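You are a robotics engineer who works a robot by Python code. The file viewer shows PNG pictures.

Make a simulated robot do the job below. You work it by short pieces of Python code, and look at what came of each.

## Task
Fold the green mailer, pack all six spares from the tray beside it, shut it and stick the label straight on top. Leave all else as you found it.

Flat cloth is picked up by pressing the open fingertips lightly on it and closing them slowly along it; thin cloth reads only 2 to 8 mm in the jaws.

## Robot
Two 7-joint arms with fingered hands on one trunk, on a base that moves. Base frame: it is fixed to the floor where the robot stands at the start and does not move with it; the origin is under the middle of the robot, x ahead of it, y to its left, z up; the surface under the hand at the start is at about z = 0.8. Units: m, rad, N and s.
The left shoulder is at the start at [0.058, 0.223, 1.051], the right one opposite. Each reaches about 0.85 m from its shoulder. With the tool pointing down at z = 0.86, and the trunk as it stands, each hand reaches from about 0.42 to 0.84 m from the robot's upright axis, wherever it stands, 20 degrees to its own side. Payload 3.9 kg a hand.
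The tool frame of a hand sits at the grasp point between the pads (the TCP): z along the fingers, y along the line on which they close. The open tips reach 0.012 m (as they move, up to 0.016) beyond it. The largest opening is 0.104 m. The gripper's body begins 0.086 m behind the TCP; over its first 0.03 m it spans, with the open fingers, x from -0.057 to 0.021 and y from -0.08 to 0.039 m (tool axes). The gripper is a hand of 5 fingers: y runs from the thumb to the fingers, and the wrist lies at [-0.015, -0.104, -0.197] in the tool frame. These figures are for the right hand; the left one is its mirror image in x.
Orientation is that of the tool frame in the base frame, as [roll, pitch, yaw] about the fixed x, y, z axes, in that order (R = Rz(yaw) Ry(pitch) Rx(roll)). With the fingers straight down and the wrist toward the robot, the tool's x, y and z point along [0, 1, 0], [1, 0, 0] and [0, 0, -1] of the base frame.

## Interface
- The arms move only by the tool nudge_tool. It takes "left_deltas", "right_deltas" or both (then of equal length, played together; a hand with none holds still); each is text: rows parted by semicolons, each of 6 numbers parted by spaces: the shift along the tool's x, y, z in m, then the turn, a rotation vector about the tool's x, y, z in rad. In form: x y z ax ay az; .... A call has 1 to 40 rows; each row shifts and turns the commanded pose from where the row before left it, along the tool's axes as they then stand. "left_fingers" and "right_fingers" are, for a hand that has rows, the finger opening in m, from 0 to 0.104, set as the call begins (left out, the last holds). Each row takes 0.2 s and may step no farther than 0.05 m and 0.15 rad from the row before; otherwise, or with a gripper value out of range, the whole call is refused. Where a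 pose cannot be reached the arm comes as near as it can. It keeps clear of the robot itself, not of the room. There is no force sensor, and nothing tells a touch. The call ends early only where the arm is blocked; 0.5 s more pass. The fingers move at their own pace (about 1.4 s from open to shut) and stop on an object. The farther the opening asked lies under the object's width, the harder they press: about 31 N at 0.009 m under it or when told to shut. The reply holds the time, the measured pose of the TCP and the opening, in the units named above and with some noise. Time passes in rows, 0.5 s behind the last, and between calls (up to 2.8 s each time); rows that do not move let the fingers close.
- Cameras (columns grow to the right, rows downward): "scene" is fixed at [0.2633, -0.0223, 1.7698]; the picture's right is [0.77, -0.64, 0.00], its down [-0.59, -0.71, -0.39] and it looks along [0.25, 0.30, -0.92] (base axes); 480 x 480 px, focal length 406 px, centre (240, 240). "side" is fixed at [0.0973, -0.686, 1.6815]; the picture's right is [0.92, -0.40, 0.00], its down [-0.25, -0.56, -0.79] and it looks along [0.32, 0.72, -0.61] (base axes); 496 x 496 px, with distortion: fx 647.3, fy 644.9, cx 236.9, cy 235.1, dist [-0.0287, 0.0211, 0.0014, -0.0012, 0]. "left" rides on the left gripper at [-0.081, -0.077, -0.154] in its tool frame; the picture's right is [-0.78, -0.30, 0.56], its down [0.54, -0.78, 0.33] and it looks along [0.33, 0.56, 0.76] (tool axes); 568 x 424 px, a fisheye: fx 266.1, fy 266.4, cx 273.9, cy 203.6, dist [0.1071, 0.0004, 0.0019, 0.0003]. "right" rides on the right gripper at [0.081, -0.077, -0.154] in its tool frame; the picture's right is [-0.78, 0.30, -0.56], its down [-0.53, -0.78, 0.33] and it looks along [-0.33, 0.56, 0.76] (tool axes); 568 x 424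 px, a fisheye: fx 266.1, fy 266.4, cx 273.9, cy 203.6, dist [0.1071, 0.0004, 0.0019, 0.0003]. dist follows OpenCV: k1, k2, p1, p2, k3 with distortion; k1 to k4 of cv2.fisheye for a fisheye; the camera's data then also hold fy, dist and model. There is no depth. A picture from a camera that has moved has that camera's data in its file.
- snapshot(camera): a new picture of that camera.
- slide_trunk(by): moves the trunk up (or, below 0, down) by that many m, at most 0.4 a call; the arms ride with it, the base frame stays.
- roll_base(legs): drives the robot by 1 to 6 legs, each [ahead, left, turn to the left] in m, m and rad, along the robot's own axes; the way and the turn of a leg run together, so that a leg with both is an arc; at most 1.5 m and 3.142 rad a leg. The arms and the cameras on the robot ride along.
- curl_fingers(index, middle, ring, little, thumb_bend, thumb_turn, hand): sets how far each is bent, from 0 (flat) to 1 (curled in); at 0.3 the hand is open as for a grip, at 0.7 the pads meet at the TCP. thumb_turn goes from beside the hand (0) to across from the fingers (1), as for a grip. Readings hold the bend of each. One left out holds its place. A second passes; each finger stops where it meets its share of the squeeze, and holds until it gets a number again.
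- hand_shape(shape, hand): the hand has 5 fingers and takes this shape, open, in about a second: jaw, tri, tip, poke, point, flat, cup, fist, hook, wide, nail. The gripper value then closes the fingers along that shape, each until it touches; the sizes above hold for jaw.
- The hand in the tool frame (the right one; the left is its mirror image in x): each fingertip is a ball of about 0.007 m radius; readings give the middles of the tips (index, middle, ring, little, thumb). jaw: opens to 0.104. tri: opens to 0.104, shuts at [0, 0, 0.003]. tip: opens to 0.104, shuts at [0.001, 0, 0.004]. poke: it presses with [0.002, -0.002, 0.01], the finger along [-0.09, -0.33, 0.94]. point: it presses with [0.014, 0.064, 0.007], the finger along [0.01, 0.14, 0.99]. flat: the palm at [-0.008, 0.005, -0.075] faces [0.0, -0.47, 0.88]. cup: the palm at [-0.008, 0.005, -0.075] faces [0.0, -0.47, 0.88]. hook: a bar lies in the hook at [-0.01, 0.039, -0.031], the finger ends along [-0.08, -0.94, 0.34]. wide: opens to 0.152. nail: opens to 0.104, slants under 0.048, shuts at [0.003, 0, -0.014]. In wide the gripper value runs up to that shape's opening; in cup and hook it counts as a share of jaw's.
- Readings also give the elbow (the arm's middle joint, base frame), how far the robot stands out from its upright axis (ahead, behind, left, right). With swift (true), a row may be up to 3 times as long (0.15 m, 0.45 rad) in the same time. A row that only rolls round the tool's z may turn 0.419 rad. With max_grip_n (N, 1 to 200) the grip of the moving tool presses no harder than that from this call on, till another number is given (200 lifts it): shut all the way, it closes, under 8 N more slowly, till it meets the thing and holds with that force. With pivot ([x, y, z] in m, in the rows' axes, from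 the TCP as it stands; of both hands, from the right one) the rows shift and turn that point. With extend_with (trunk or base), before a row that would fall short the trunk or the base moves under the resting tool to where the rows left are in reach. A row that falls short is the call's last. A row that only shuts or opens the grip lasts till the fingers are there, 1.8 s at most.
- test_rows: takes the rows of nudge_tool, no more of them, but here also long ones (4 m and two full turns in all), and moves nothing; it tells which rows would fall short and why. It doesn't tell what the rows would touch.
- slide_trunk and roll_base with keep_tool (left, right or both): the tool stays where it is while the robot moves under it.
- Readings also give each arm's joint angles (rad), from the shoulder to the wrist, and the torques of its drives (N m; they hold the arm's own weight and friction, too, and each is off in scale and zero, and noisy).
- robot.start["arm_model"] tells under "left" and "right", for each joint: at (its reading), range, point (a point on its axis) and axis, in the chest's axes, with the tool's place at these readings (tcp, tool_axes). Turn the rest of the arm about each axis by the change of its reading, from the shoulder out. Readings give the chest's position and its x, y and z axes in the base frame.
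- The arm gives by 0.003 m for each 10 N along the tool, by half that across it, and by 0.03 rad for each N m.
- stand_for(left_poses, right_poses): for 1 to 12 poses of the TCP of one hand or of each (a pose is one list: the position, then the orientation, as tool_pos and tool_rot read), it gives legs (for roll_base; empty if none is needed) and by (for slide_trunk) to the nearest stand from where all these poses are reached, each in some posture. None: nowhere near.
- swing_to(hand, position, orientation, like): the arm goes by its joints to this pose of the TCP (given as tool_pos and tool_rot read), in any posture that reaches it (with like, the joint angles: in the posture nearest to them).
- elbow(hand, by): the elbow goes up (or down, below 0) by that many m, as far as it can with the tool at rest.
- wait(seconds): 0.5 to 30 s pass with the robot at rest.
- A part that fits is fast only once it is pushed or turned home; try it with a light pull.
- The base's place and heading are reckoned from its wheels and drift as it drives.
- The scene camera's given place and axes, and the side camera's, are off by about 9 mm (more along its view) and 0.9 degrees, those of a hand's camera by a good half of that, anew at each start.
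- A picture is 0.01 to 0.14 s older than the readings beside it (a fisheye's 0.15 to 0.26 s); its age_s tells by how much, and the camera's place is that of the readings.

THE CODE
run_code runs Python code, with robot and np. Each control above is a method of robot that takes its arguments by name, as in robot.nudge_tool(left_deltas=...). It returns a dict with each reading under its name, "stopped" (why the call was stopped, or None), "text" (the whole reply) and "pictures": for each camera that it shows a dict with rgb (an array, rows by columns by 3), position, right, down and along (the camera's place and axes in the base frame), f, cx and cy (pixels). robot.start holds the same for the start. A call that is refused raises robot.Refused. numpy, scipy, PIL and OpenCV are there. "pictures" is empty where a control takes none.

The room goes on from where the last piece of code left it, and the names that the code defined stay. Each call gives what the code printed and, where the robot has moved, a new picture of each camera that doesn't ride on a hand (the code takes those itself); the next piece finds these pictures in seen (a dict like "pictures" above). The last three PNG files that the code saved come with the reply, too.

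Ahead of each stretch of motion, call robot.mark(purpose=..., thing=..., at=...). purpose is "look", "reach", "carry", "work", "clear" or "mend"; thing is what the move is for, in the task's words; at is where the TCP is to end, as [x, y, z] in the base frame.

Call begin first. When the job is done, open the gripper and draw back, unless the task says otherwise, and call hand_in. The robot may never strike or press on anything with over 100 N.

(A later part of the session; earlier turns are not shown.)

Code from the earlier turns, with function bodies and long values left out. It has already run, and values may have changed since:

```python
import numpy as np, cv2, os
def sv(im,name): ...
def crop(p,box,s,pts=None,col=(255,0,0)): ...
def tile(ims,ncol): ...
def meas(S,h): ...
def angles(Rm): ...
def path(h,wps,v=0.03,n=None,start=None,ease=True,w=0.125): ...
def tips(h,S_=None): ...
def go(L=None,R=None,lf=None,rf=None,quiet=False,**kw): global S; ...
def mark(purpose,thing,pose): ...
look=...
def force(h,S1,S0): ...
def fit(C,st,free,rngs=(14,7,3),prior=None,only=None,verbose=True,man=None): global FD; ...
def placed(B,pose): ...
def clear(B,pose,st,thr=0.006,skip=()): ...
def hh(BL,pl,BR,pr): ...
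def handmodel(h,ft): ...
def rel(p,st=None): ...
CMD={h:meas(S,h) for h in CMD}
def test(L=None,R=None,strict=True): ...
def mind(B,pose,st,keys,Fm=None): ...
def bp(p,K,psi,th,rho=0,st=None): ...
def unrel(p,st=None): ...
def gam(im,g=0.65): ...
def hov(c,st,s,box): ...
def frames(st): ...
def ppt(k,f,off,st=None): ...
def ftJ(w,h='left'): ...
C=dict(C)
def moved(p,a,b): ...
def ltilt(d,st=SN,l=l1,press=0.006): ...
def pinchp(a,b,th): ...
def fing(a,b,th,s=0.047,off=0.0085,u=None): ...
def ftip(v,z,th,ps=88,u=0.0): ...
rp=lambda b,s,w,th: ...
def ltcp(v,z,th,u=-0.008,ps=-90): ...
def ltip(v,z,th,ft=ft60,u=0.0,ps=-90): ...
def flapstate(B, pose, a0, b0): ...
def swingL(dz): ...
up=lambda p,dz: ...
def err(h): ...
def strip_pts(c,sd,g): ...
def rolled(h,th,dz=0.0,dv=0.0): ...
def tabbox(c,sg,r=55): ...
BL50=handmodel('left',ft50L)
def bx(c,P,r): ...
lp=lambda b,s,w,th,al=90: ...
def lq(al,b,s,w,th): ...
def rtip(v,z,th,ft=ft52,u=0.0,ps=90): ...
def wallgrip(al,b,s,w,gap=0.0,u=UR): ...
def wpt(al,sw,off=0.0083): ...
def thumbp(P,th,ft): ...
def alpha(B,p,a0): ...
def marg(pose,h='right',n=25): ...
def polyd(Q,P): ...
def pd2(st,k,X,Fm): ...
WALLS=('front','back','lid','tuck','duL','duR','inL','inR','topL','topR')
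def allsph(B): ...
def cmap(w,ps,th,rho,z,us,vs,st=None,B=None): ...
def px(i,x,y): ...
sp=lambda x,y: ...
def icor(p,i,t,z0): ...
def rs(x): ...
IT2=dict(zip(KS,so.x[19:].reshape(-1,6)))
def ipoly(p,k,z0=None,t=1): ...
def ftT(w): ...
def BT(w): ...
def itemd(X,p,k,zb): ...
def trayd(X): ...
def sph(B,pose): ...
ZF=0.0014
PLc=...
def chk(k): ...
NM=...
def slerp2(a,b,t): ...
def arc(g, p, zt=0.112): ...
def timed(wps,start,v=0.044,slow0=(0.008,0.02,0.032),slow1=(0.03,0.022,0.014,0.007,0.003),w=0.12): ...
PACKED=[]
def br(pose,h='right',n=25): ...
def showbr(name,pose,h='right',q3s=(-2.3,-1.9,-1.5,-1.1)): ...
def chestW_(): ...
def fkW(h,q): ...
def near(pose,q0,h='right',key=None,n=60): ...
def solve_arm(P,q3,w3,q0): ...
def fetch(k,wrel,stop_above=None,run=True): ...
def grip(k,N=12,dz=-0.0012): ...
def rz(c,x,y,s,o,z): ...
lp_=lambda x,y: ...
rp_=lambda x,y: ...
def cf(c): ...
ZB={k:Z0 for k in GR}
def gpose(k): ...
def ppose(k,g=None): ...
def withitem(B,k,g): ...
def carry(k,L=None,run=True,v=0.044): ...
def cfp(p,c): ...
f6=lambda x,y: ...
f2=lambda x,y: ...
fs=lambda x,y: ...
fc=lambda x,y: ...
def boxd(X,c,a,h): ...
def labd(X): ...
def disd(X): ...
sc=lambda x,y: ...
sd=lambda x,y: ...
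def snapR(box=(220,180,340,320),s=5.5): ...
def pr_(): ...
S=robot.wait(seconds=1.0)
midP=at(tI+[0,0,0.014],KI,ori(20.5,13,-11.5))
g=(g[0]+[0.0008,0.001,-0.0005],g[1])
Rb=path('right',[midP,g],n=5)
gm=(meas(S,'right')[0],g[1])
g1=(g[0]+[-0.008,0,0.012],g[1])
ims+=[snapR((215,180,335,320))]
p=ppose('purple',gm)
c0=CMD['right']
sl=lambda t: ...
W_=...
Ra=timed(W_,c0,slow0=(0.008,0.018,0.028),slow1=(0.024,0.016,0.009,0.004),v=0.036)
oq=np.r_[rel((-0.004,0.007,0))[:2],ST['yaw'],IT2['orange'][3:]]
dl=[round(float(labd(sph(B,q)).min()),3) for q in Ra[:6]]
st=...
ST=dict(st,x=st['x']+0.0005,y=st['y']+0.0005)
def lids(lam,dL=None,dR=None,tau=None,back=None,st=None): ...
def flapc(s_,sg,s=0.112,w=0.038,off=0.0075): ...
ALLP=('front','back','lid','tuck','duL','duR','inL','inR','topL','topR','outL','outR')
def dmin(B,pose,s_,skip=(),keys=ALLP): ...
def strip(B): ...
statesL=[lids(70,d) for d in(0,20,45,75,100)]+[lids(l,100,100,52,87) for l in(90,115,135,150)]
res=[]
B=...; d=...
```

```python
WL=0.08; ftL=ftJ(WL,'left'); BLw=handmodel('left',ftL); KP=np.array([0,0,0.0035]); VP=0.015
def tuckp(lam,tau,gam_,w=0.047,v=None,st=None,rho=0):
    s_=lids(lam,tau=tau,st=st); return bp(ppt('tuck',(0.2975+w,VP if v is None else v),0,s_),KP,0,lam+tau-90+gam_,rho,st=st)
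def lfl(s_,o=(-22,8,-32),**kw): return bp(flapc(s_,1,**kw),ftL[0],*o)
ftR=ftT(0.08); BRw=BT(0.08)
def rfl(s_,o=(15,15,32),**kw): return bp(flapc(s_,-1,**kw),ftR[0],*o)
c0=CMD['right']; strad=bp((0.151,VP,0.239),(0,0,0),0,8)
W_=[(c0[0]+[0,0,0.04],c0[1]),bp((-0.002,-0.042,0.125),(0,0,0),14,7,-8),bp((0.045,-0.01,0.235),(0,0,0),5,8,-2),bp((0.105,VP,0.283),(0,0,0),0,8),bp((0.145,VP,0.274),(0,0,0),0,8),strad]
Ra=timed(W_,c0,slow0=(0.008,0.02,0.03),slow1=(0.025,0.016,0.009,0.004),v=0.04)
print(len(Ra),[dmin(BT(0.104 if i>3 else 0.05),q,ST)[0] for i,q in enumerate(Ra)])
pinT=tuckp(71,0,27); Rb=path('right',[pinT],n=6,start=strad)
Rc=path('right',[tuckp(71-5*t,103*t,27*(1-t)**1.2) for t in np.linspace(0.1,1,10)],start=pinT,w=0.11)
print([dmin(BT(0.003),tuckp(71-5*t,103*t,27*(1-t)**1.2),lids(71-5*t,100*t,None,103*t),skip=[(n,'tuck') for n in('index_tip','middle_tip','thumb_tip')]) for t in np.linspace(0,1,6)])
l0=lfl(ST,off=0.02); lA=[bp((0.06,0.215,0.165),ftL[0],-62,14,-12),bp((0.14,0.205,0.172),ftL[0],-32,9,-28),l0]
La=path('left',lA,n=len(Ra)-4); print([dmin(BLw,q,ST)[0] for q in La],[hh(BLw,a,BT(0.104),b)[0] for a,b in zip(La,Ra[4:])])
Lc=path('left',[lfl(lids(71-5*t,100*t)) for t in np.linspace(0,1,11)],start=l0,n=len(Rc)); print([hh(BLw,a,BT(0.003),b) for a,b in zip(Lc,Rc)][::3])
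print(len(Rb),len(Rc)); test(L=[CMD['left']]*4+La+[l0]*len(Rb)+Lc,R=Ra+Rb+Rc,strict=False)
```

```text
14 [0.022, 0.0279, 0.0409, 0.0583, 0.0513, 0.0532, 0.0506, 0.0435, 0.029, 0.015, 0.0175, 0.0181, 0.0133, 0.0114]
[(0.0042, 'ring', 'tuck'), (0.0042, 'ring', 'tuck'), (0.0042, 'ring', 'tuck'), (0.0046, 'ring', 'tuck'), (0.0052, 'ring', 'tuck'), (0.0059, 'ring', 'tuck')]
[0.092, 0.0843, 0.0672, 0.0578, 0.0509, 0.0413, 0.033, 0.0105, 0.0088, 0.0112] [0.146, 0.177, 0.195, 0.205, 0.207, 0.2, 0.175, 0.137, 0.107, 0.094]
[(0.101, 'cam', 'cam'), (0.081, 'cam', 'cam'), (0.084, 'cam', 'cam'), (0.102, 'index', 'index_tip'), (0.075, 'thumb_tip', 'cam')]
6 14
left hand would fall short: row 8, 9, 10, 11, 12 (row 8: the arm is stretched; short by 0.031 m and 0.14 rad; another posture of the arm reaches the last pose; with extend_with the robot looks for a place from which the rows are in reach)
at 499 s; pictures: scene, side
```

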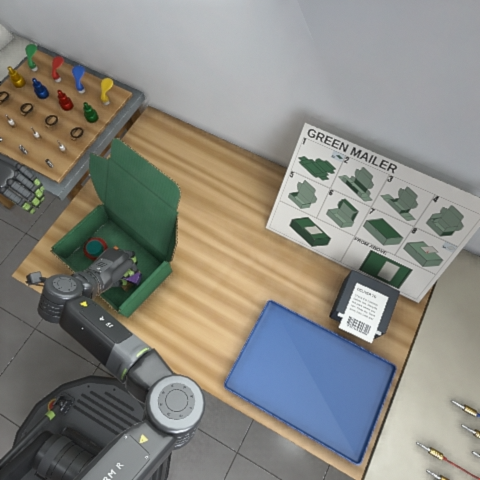

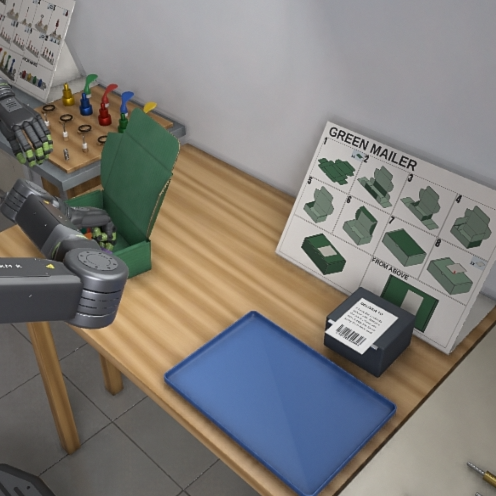

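```python
lA=[bp((0.01,0.21,0.17),ftL[0],-50,16,-8),bp((0.085,0.205,0.175),ftL[0],-26,14,-20),bp((0.143,0.19,0.172),ftL[0],-20,12,-29),lfl(ST,(-20,11,-31),off=0.02)]
l0=lA[-1]; print([round(float(marg(p,'left')[0]),2) for p in lA])
La=path('left',lA,n=len(Ra)-3); print([dmin(BLw,q,ST)[0] for q in La],[hh(BLw,a,BT(0.104),b)[0] for a,b in zip(La,Ra[3:])])
Lc=path('left',[lfl(lids(71-5*t,100*t),(-20,11,-31)) for t in np.linspace(0,1,11)],start=l0,n=len(Rc))
test(L=[CMD['left']]*3+La+[l0]*len(Rb)+Lc,R=Ra+Rb+Rc,strict=False)
# later phases, coarse rows
sA=[lids(l,100,100,52,b) for l,b in((72,84),(90,86),(115,87),(135,87),(150,87))]
rrel=bp((0.03,0.0,0.25),(0,0,0),0,50); r0=rfl(lids(68,dR=46),off=0.02)
LL=[l0,Lc[-1],Lc[-1],Lc[-1]]+[lfl(s_,(-20+10*i/4,11+i,-32)) for i,s_ in enumerate(sA)]; RR=[strad,Rc[-1],rrel,r0]+[rfl(s_) for s_ in sA]
print([round(float(marg(p)[0]),2) for p in RR],[round(float(marg(p,'left')[0]),2) for p in LL])
print([dmin(strip(BRw),p,s_,skip=(('index_tip','duR'),)) for p,s_ in zip(RR[4:],sA)],[hh(BLw,a,BRw,b) for a,b in zip(LL[4:],RR[4:])])
test(L=[lA[0],lA[1]]+LL,R=[Ra[3],Ra[8]]+RR,strict=False)
```

```text
[0.93, 0.89, 0.5, 0.56]
[0.0929, 0.1032, 0.106, 0.0996, 0.0904, 0.0733, 0.0531, 0.0285, 0.0091, 0.0076, 0.01] [0.135, 0.157, 0.181, 0.197, 0.206, 0.192, 0.175, 0.158, 0.13, 0.107, 0.096]
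every row is in reach
[0.35, 0.39, 0.37, 0.67, 0.56, 0.43, 0.31, 0.28, 0.31] [0.56, 0.98, 0.98, 0.98, 0.98, 1.02, 0.81, 0.73, 0.71]
[(0.0097, 'middle_tip', 'duR'), (0.0101, 'middle_tip', 'duR'), (0.0079, 'index', 'duR'), (0.0068, 'index', 'duR'), (0.0048, 'middle_tip', 'topR')] [(0.202, 'index_tip', 'index_tip'), (0.202, 'index_tip', 'index_tip'), (0.202, 'index_tip', 'index_tip'), (0.202, 'index_tip', 'index_tip'), (0.202, 'index_tip', 'index_tip')]
every row is in reach
at 499 s; pictures: scene, side
```

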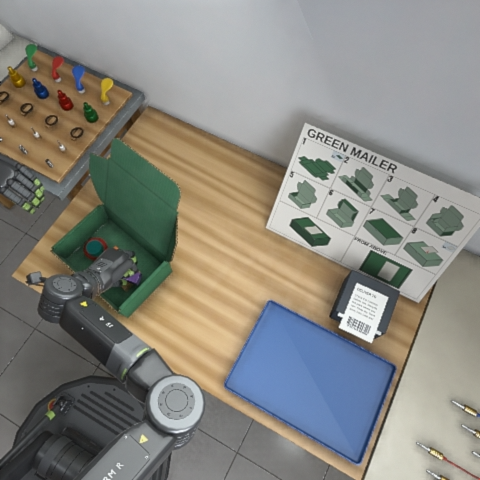

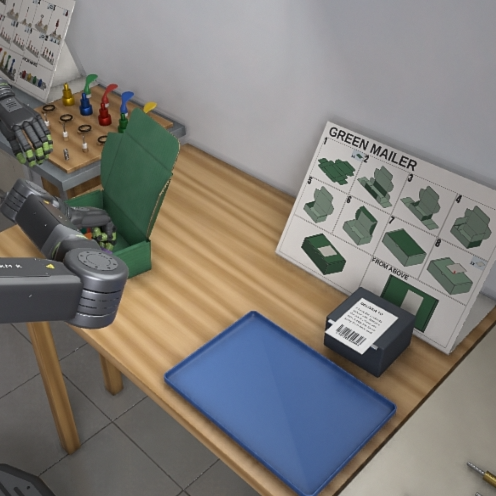

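```python
lA=[bp((0.01,0.21,0.17),ftL[0],-50,16,-8),bp((0.088,0.208,0.175),ftL[0],-26,14,-20),bp((0.148,0.195,0.171),ftL[0],-20,12,-29),lfl(ST,(-20,11,-31),off=0.024)]
l0=lA[-1]; La=path('left',lA,n=len(Ra)-3); print([dmin(BLw,q,ST)[0] for q in La]); test(L=[CMD['left']]*3+La,R=Ra)
PACKED.append('purple')
mark('clear',NM['purple'],Ra[2]); go(R=[c0,c0]+Ra[:3],rf=0.044,quiet=True)
mark('reach','green mailer',strad); go(L=La,R=Ra[3:],lf=WL,rf=0.104,max_grip_n=200)
look(n=4); st=fit(C,dict(ST),['x','y','yaw','back','front','lid','tuck','duL'],rngs=(8,5,3),prior={'back':3,'front':3,'x':0.005},only=('base','front','back','lid','tuck','duL','duR','outL','outR'))
print(unrel(tips('right'),st).round(4),unrel(tips('left'),st).round(4))
sv(tile([hov('left',st,2,(60,0,560,424)),hov('right',st,2,(0,0,490,424))],2),'a.png')
sv(tile([gam(crop(C['scene'],(40,130,200,320),5),0.7),gam(crop(C['side'],(20,90,200,300),5),0.7)],2),'b.png')
```

```text
[0.0929, 0.1034, 0.106, 0.0992, 0.089, 0.0713, 0.0499, 0.0296, 0.0133, 0.0125, 0.0139]
t 505.0 stopped None chest [-0.568  0.019  0.391] [-0.305, 0.086]
left [0.1157 0.2147 0.1517] [-31.4  11.  -31.1] err mm [2.  2.1 1. ] mrad [-1.  1.  2.] w 0.0814 jaw [0.39, 0.39, 0.39, 0.41, 0.39, 0.99] 
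   q [1.29, 0.463, -1.012, 0.574, 1.99, -1.124, -0.614] tau [18.31, 2.49, 4.51, 3.52, 0.84, 0.35, 0.02] elb [-0.25  0.37  0.31]
right [0.1174 0.0558 0.2379] [-11.5   8.1  -0.2] err mm [-0.9 -0.1 -1.1] mrad [-4. -0.  1.] w 0.0969 tri [0.3, 0.3, 0.95, 0.96, 0.35, 0.97] 
   q [1.611, -0.042, -1.47, 0.92, 0.787, -1.356, 1.22] tau [21.7, 0.1, 4.02, 1.04, -0.88, 0.37, 0.14] elb [-0.2  -0.17  0.4 ]
fit {'left': 80, 'right': 69, 'scene': 61, 'side': 54} med 0.33 x=-33.6(0.6) y=72.2(0.4) yaw=-11.4(0.1) back=83.9(0.6) front=84.6(0.6) lid=-20.3(0.7) tuck=-1.1(0.9) duL=-0.9(0.8)
[[ 0.209   0.0211  0.2427]
 [ 0.2102  0.0044  0.2419]
 [ 0.1365 -0.0109  0.2919]
 [ 0.1339 -0.0221  0.2983]
 [ 0.0933  0.014   0.2285]] [[0.159  0.1469 0.1607]
 [0.1658 0.1595 0.1524]
 [0.1731 0.1741 0.1472]
 [0.1771 0.1943 0.1504]
 [0.0742 0.1837 0.14  ]]
at 507 s; pictures: scene, side, a.png, b.png
```

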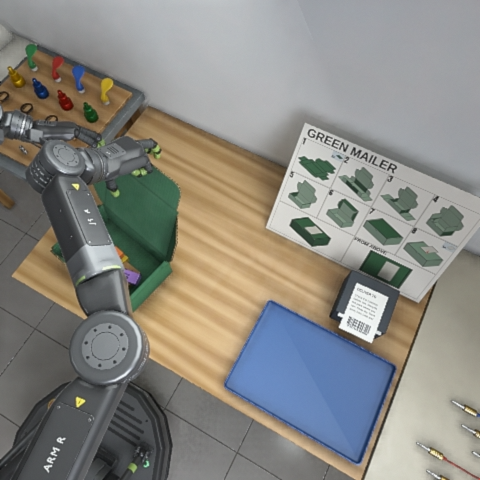

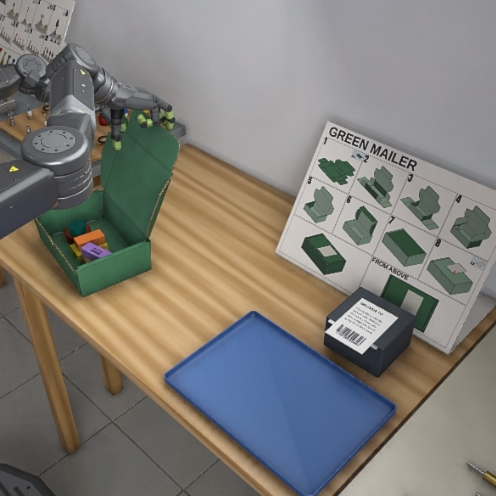

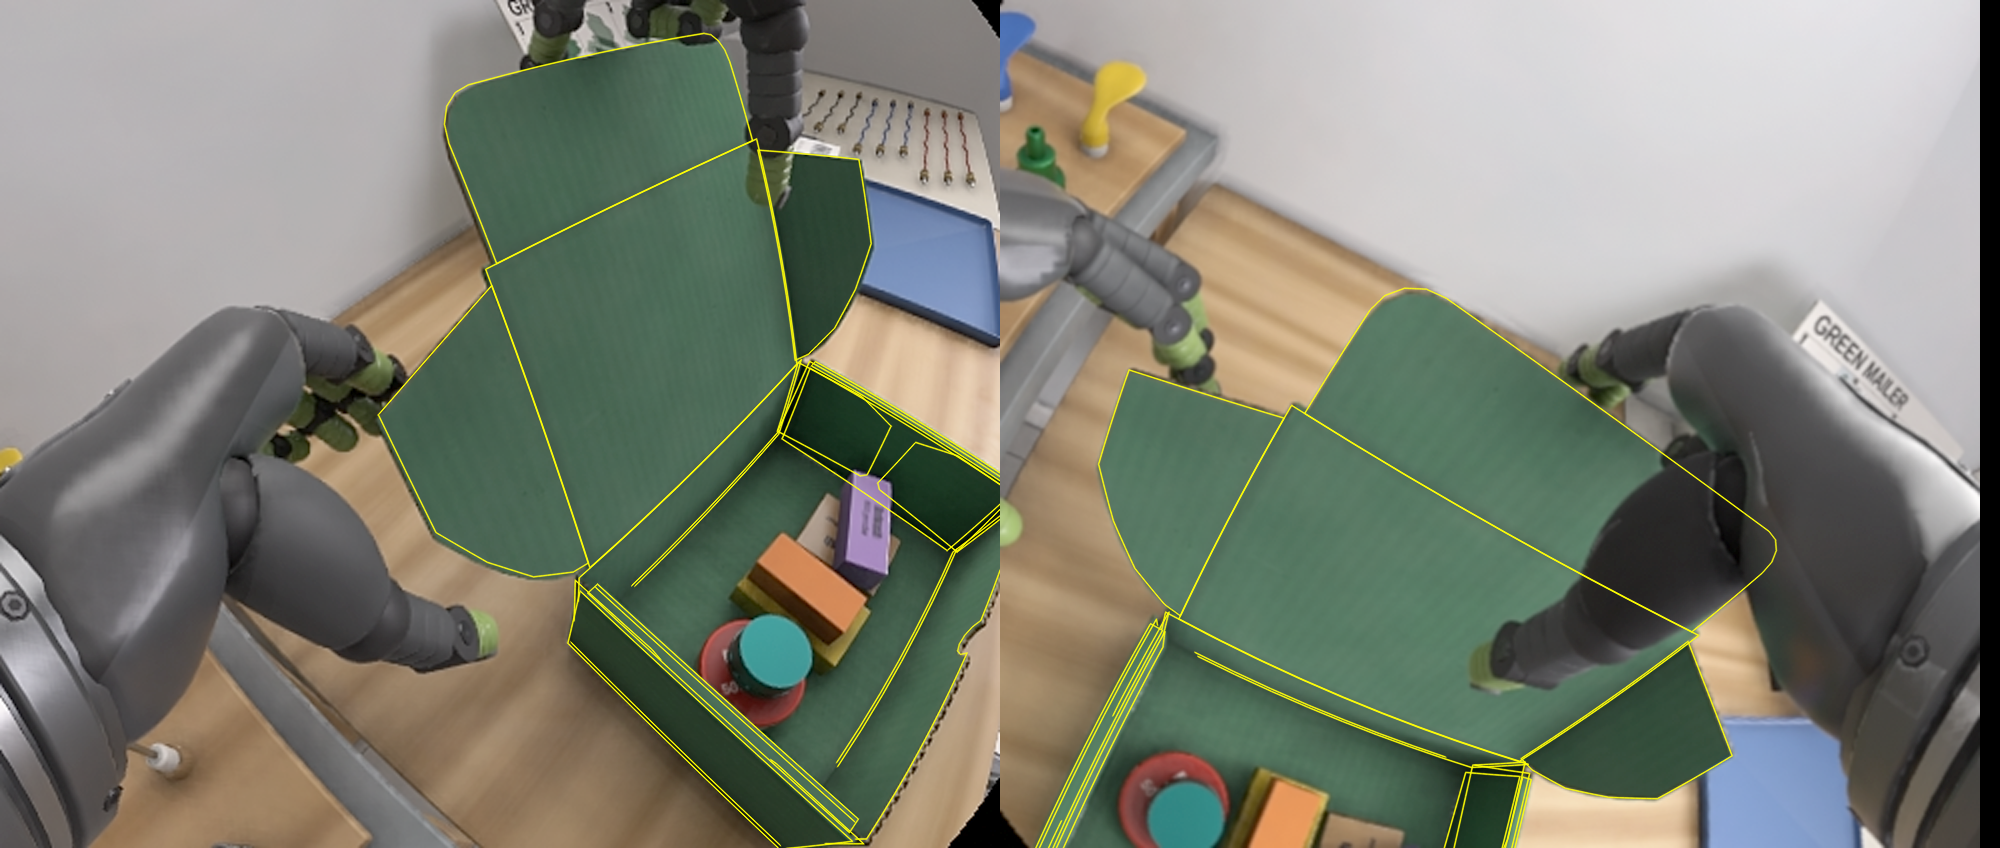

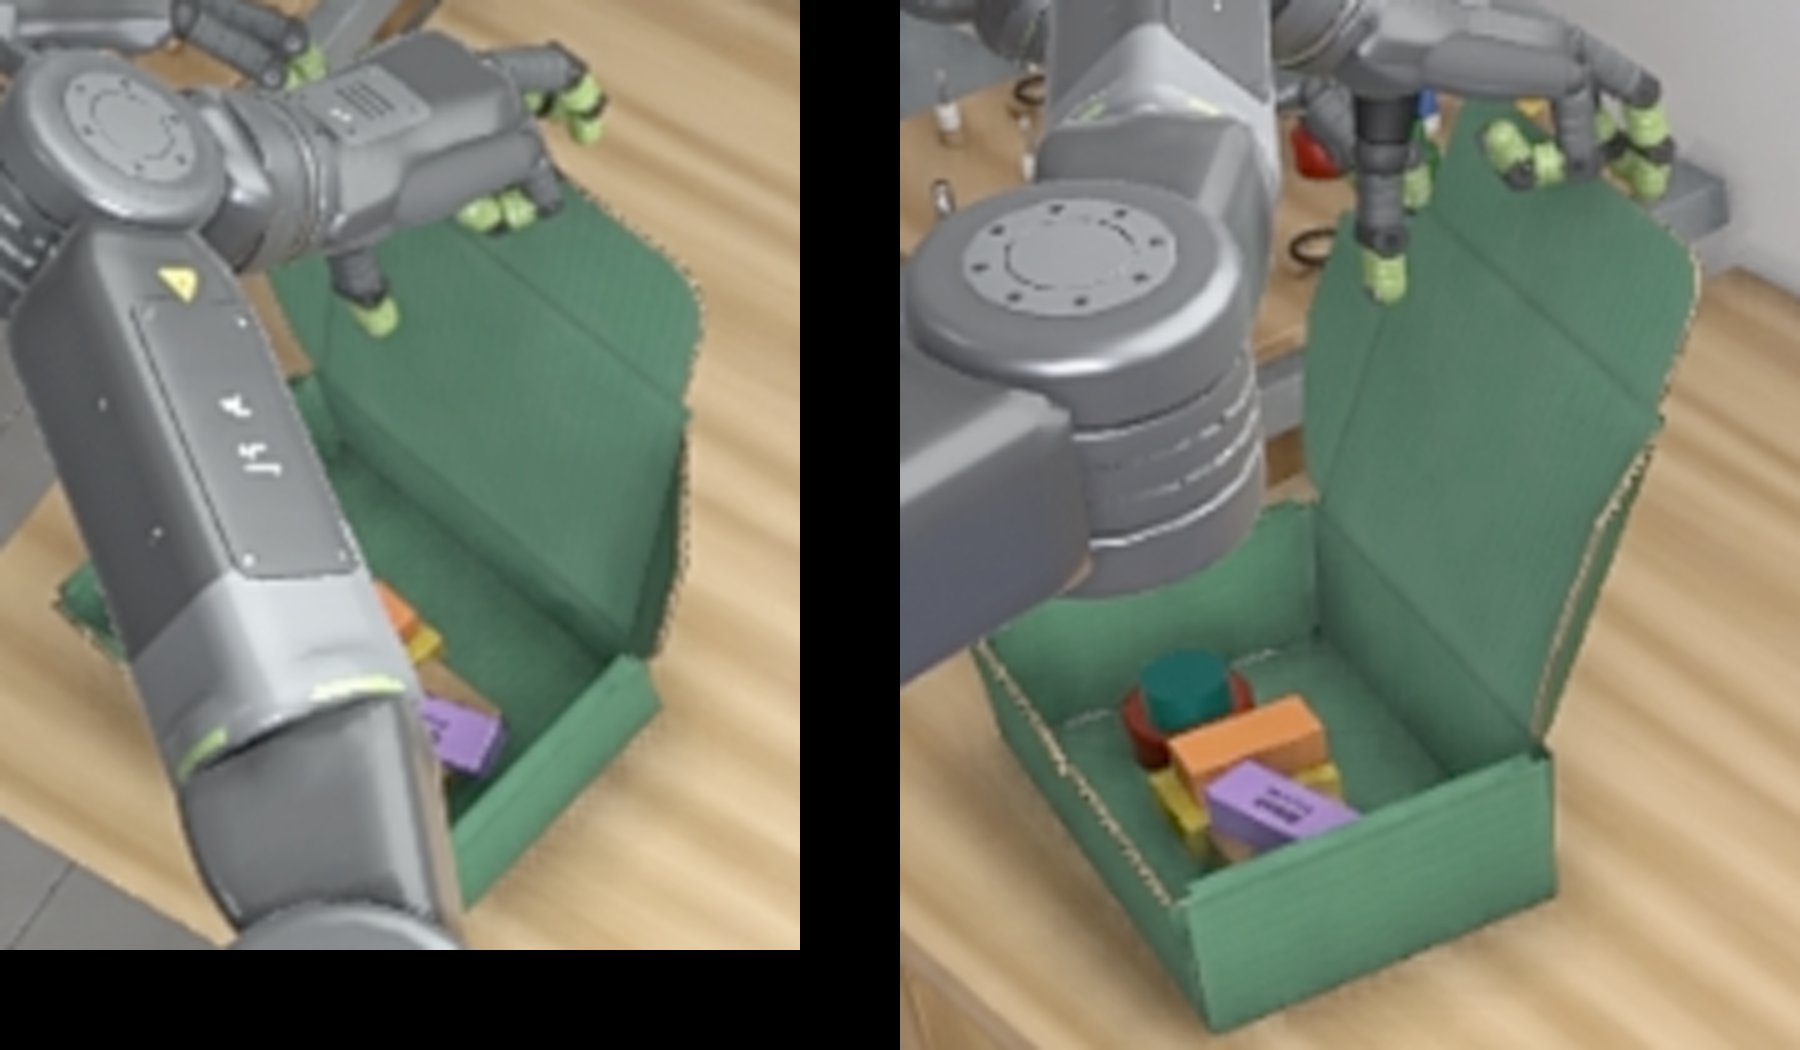

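```python
ST=dict(st,tuck=0,duL=0); pinT=tuckp(70.5,0,27,w=0.045); s0=CMD['right']; s1=up(s0,0.003)
Rb=[s0,up(s0,0.001),up(s0,0.002),s1]+path('right',[pinT],n=3,start=s1)+[pinT]*2; print(unrel(pinT[0]),angles(pinT[1]))
test(R=Rb); mark('reach','green mailer',pinT); Sb=S; go(R=Rb,rf=0.0,max_grip_n=20); print(S['right_fingertips'])
look(n=4); st=fit(C,dict(lids(70,tau=4)),['x','y','yaw','back','front','lid','tuck','duL','pit','z'],rngs=(20,12,6,3),prior={'back':3,'front':3,'x':0.005,'pit':2,'z':0.002},only=('base','front','back','lid','tuck','duL','duR','outL','outR'))
Fm=frames(st); print('tips in tuck frame',((tips('right')[[0,1,4]]-Fm['tuck'][1])@Fm['tuck'][0]-[0.2975,0,0]).round(4))
sv(tile([hov('left',st,2,(60,0,560,424)),hov('right',st,2,(0,0,490,424))],2),'a.png')
```

```text
[0.14855272 0.015      0.25800496] [-11.4   7.5   0. ]
t 515.2 stopped None chest [-0.567  0.019  0.391] [-0.305, 0.086]
left [0.1157 0.2147 0.1517] [-31.4  11.  -31.1] err mm [2.  2.1 1. ] mrad [-1.  1.  2.] w 0.0814 jaw [0.39, 0.39, 0.39, 0.41, 0.39, 0.99] 
   q [1.29, 0.463, -1.012, 0.576, 1.991, -1.124, -0.614] tau [18.58, 1.92, 4.59, 3.31, 0.88, 0.27, -0.04] elb [-0.25  0.37  0.31]
right [0.1134 0.0576 0.2571] [-11.2   7.4  -0.4] err mm [-1.7  0.  -0.9] mrad [-6.  4.  3.] w 0.0047 tri [0.69, 0.68, 1.0, 1.0, 0.71, 1.0] 
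   q [1.641, -0.049, -1.443, 0.915, 0.812, -1.389, 1.187] tau [24.25, 0.71, 4.86, 0.47, -1.19, 0.61, 0.25] elb [-0.2  -0.17  0.41]
[[0.0079, 0.0116, 0.0021], [-0.005, 0.0087, 0.0039], [-0.025, -0.0039, -0.0647], [-0.037, -0.0045, -0.0693], [0.0011, -0.0019, 0.0023]]
fit {'left': 82, 'right': 70, 'scene': 47, 'side': 48} med 0.32 x=-8.6(0.7) y=73.3(0.5) yaw=-13.0(0.1) back=83.4(0.6) front=84.9(0.6) lid=-11.6(0.7) tuck=1.2(0.7) duL=0.0(0.8) pit=-3.2(0.5) z=3.1(0.8)
tips in tuck frame [[ 0.0346  0.0203 -0.0064]
 [ 0.0321  0.0074 -0.0047]
 [ 0.0297  0.0131  0.0059]]
at 515 s; pictures: scene, side, a.png
```

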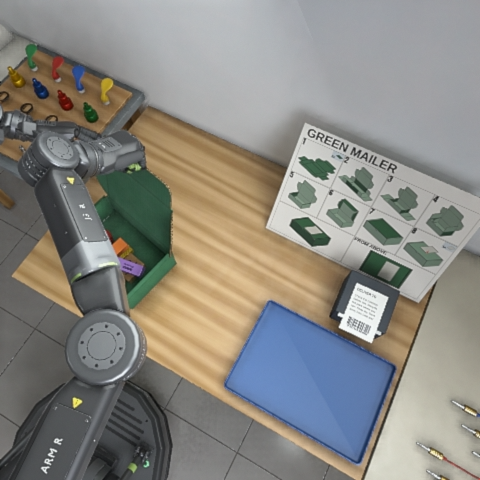

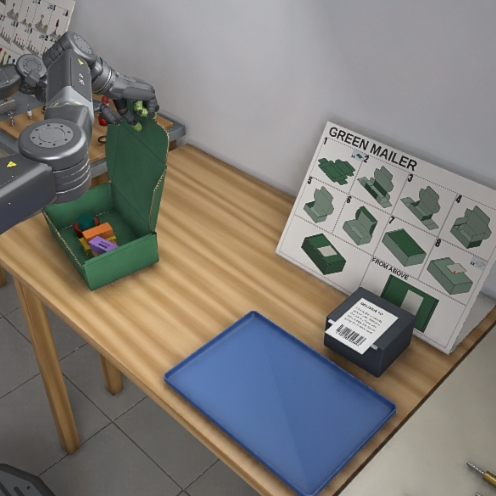

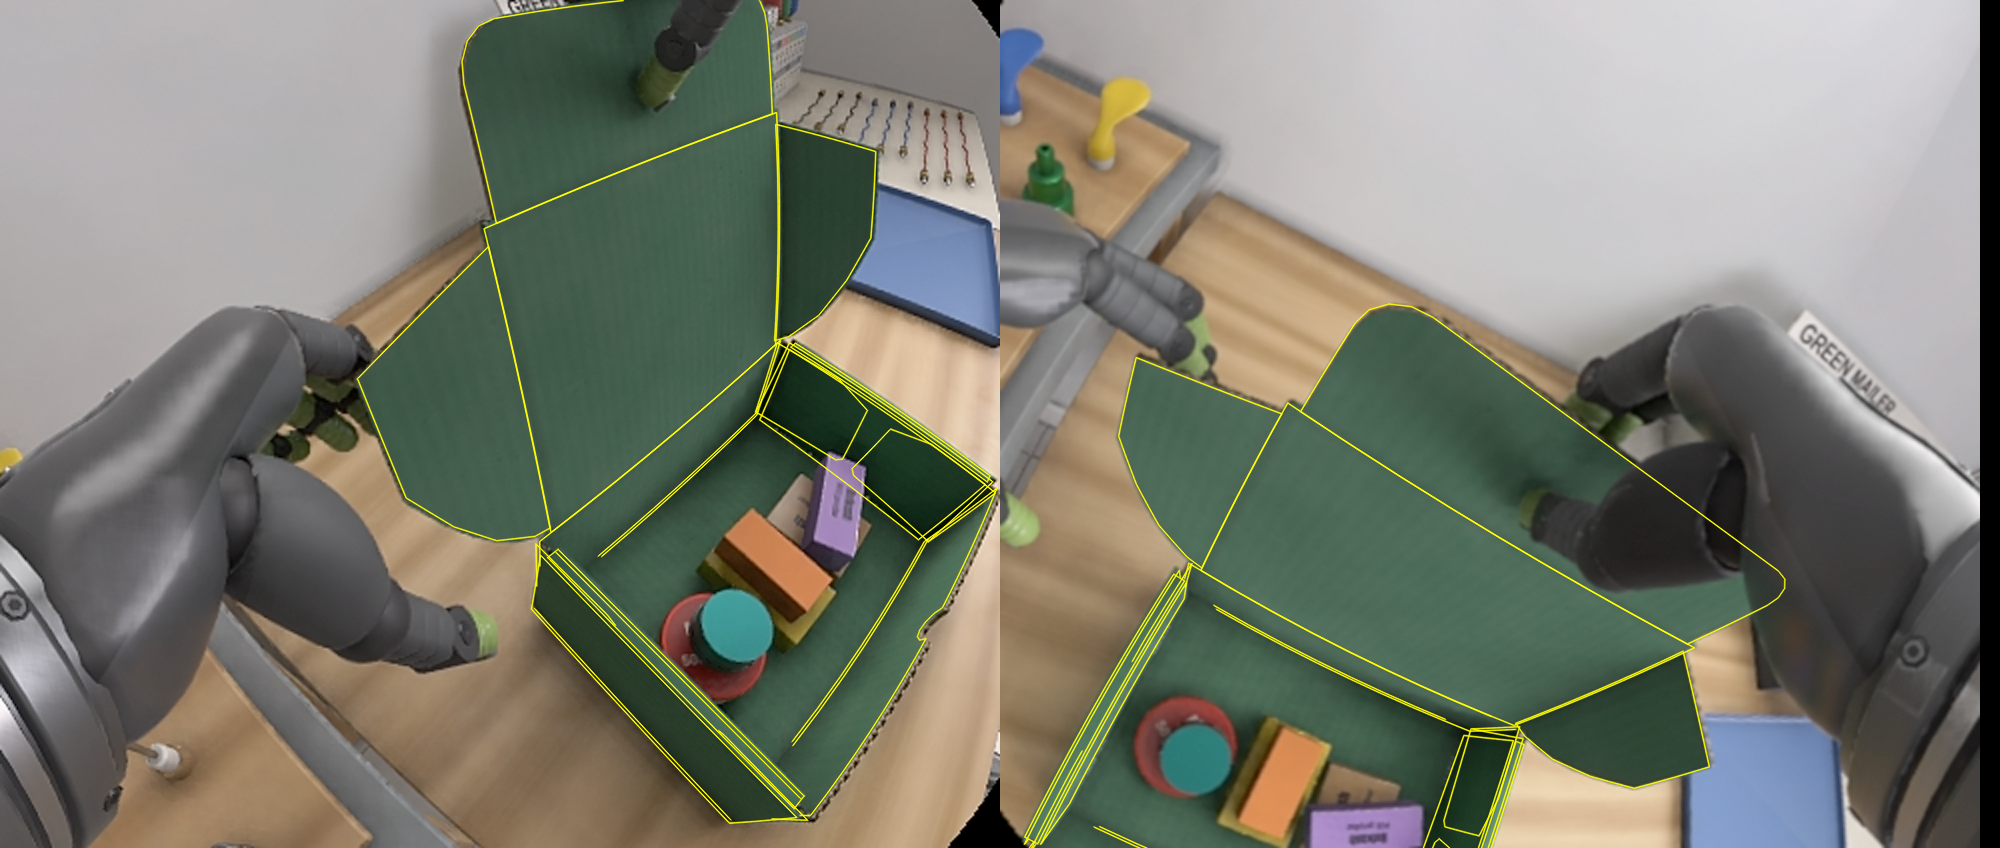

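```python
ST=dict(st,pit=0,z=-0.0012,x=st['x']+0.0003,tuck=0,duL=0); WP=0.0312; VP=0.0135
rm=meas(S,'right'); off=CMD['right'][0]-rm[0]
ft=np.array(S['right_fingertips']); KP=(ft[4]+(ft[0]+ft[1])/2)/2; print(KP, unrel(rm[0]+rm[1]@KP))
def tuckp(lam,tau,gam_,w=None,st=None,dz=0,ps=1.5):
    s_=lids(lam,tau=tau,st=st); return bp(ppt('tuck',(0.2975+(w or WP),VP),0,s_)+[0,0,dz],KP,ps,lam+tau-90+gam_,0,st=st)
lamf=lambda t:75-8*t
def Rt(t): return tuckp(lamf(t),103*t,27*(1-t)**1.0+1,dz=-0.002)
def Lt(t,d): return lfl(lids(lamf(t),d),(-19,11,-31),w=0.04)
Rc=path('right',[Rt(t) for t in np.linspace(0,0.5,6)],n=9)
Lc=path('left',[lfl(lids(74),(-19,11,-31),w=0.04,off=0.011)]+[Lt(t,d) for t,d in((0.2,8),(0.35,25),(0.5,45))],n=9)
print([unrel(p[0]).round(3).tolist() for p in [CMD['right']]+Rc[::2]],[unrel(p[0]+p[1]@ftL[0]).round(3).tolist() for p in [CMD['left']]+Lc[::2]],min(hh(BLw,a,BT(0.003),b) for a,b in zip(Lc,Rc)))
test(L=Lc,R=Rc); mark('work','green mailer',Rc[-1]); Sb=S; go(L=Lc,R=Rc); print(force('right',S,Sb),S['right_fingertips'])
look(n=4); st=fit(C,dict(lids(lamf(.5),45,None,51)),['x','y','yaw','back','front','lid','tuck','duL','pit','z'],rngs=(20,12,6,3),prior={'back':3,'front':3,'x':0.01,'pit':2,'z':0.002},only=('base','front','back','lid','tuck','duL','duR','outL','outR'))
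sv(tile([hov('left',st,2,(60,0,560,424)),hov('right',st,2,(0,0,490,424))],2),'a.png')
```

```text
[0.001275 0.004125 0.00265 ] [0.12645197 0.01341804 0.25499199]
[[0.124, 0.012, 0.258], [0.125, 0.012, 0.252], [0.124, 0.012, 0.245], [0.119, 0.012, 0.243], [0.114, 0.012, 0.239], [0.112, 0.012, 0.236]] [[0.129, 0.142, 0.16], [0.129, 0.143, 0.162], [0.127, 0.146, 0.173], [0.117, 0.148, 0.178], [0.105, 0.145, 0.182], [0.099, 0.141, 0.184]] (0.078, 'cam', 'cam')
t 517.4 stopped None chest [-0.569  0.018  0.391] [-0.305, 0.086]
left [0.0845 0.2209 0.1761] [-31.5  10.8 -31.1] err mm [-0.2  2.3  1.1] mrad [1. 4. 7.] w 0.0809 jaw [0.39, 0.39, 0.39, 0.41, 0.39, 0.99] 
   q [1.267, 0.627, -1.072, 0.883, 2.011, -1.066, -0.454] tau [17.42, 1.31, 6.17, 3.66, 1.3, -0.19, -0.08] elb [-0.27  0.42  0.31]
right [0.1012 0.0618 0.2433] [-11.3  47.1   0.3] err mm [-2.3  1.9  7.7] mrad [ 3. -3.  6.] w 0.0064 tri [0.66, 0.67, 1.0, 1.0, 0.72, 1.0] 
   q [1.557, 0.031, -1.799, 1.358, 0.096, -1.508, 1.806] tau [13.82, 2.48, 2.55, -0.99, 0.54, -0.37, -0.15] elb [-0.2  -0.2   0.37]
[-0.8 -5.6 -8.9] [[0.009, 0.0145, 0.0037], [-0.0143, 0.0104, 0.0045], [-0.025, -0.0046, -0.0656], [-0.037, -0.0045, -0.0693], [-0.0008, -0.0003, 0.0008]]
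fit {'left': 66, 'right': 50, 'scene': 43, 'side': 45} med 0.27 x=-8.0(0.8) y=70.6(0.5) yaw=-11.6(0.1) back=84.3(0.8) front=84.4(0.7) lid=-8.3(1.0) tuck=32.3(0.7) duL=27.5(0.8) pit=0.9(0.7) z=-1.1(1.0)
at 517 s; pictures: scene, side, a.png
```

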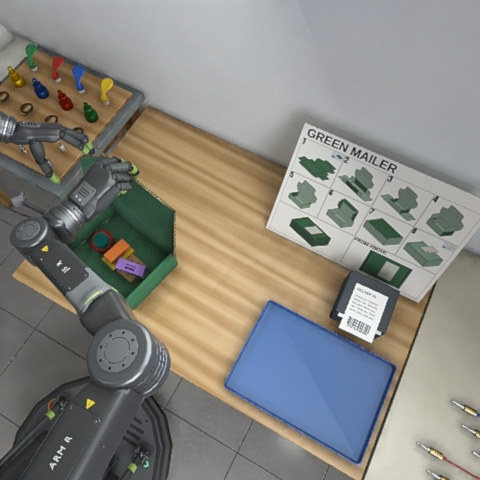

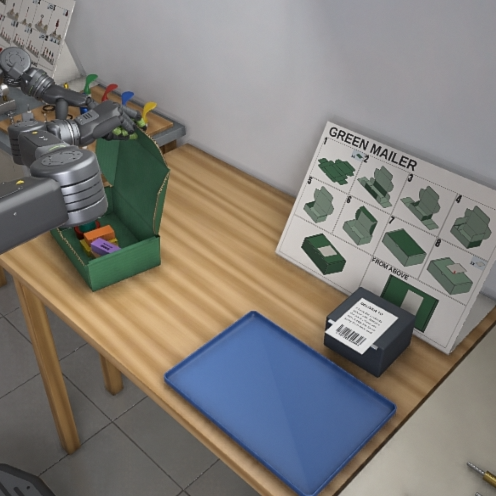

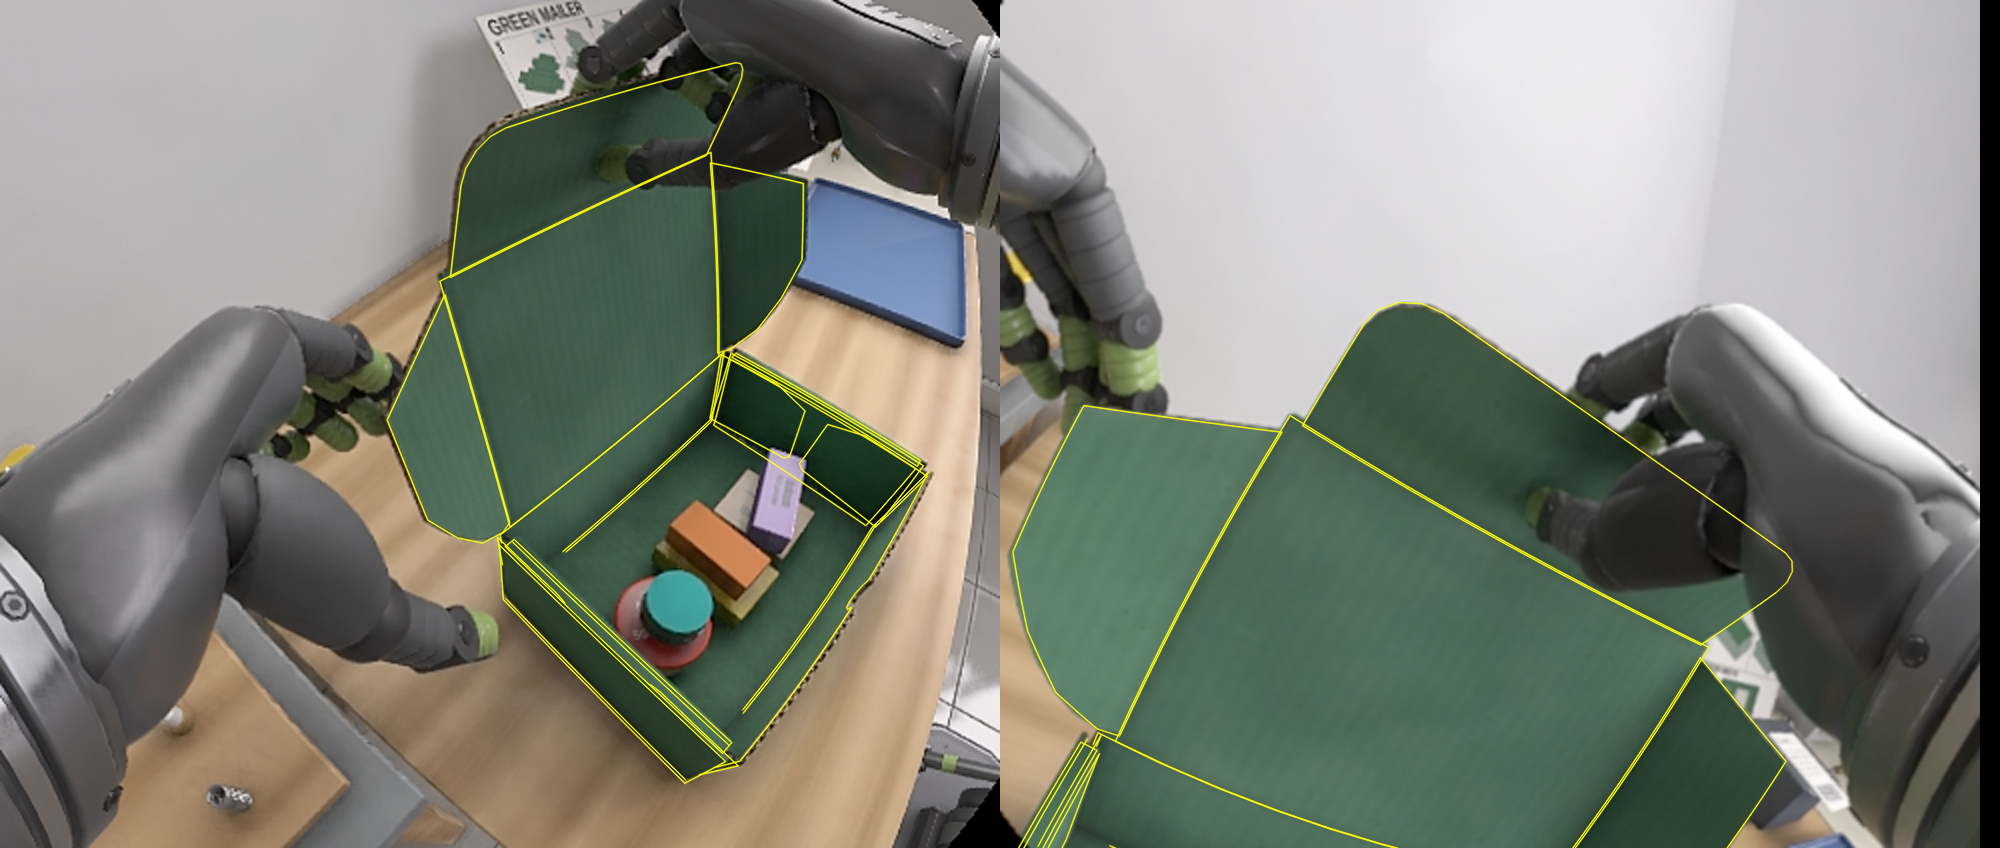

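```python
Fm=frames(st); print('tips in tuck frame',((tips('right')-Fm['tuck'][1])@Fm['tuck'][0]-[0.2975,0,0]).round(4))
print('left in flap frame',((tips('left')-Fm['duL'][1])@Fm['duL'][0]-[0.1478,0.1075,0]).round(4))
B=handmodel('right',S['right_fingertips']); print(clear(B,meas(S,'right'),st,0.008)); print(clear(handmodel('left',S['left_fingertips']),meas(S,'left'),st,0.008))
print(S['right_joint torques'],Sb['right_joint torques'])
sv(tile([gam(crop(C['left'],(300,0,480,140),5.5),0.6),gam(crop(C['right'],(220,150,400,310),5.5),0.6),gam(crop(C['side'],(70,90,180,200),8),0.7),gam(crop(C['scene'],(60,130,170,240),8),0.7)],2),'a.png')
```

```text
tips in tuck frame [[ 0.036   0.0224 -0.0089]
 [ 0.0331 -0.0009 -0.0059]
 [ 0.0864 -0.0123  0.0419]
 [ 0.0896 -0.0243  0.0436]
 [ 0.0311  0.0126  0.0053]]
left in flap frame [[ 0.1143  0.0387 -0.0051]
 [ 0.1092  0.0456 -0.0179]
 [ 0.106   0.0548 -0.032 ]
 [ 0.1102  0.0713 -0.044 ]
 [ 0.0738  0.1064  0.0469]]
['index_tip/tuck 0', 'index/tuck 8', 'middle_tip/tuck -3', 'middle/tuck 6', 'thumb_tip/tuck -4']
['index_tip/duL -4', 'index/duL 1']
[13.82, 2.48, 2.55, -0.99, 0.54, -0.37, -0.15] [24.25, 0.71, 4.86, 0.47, -1.19, 0.61, 0.25]
at 517 s; pictures: a.png
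```

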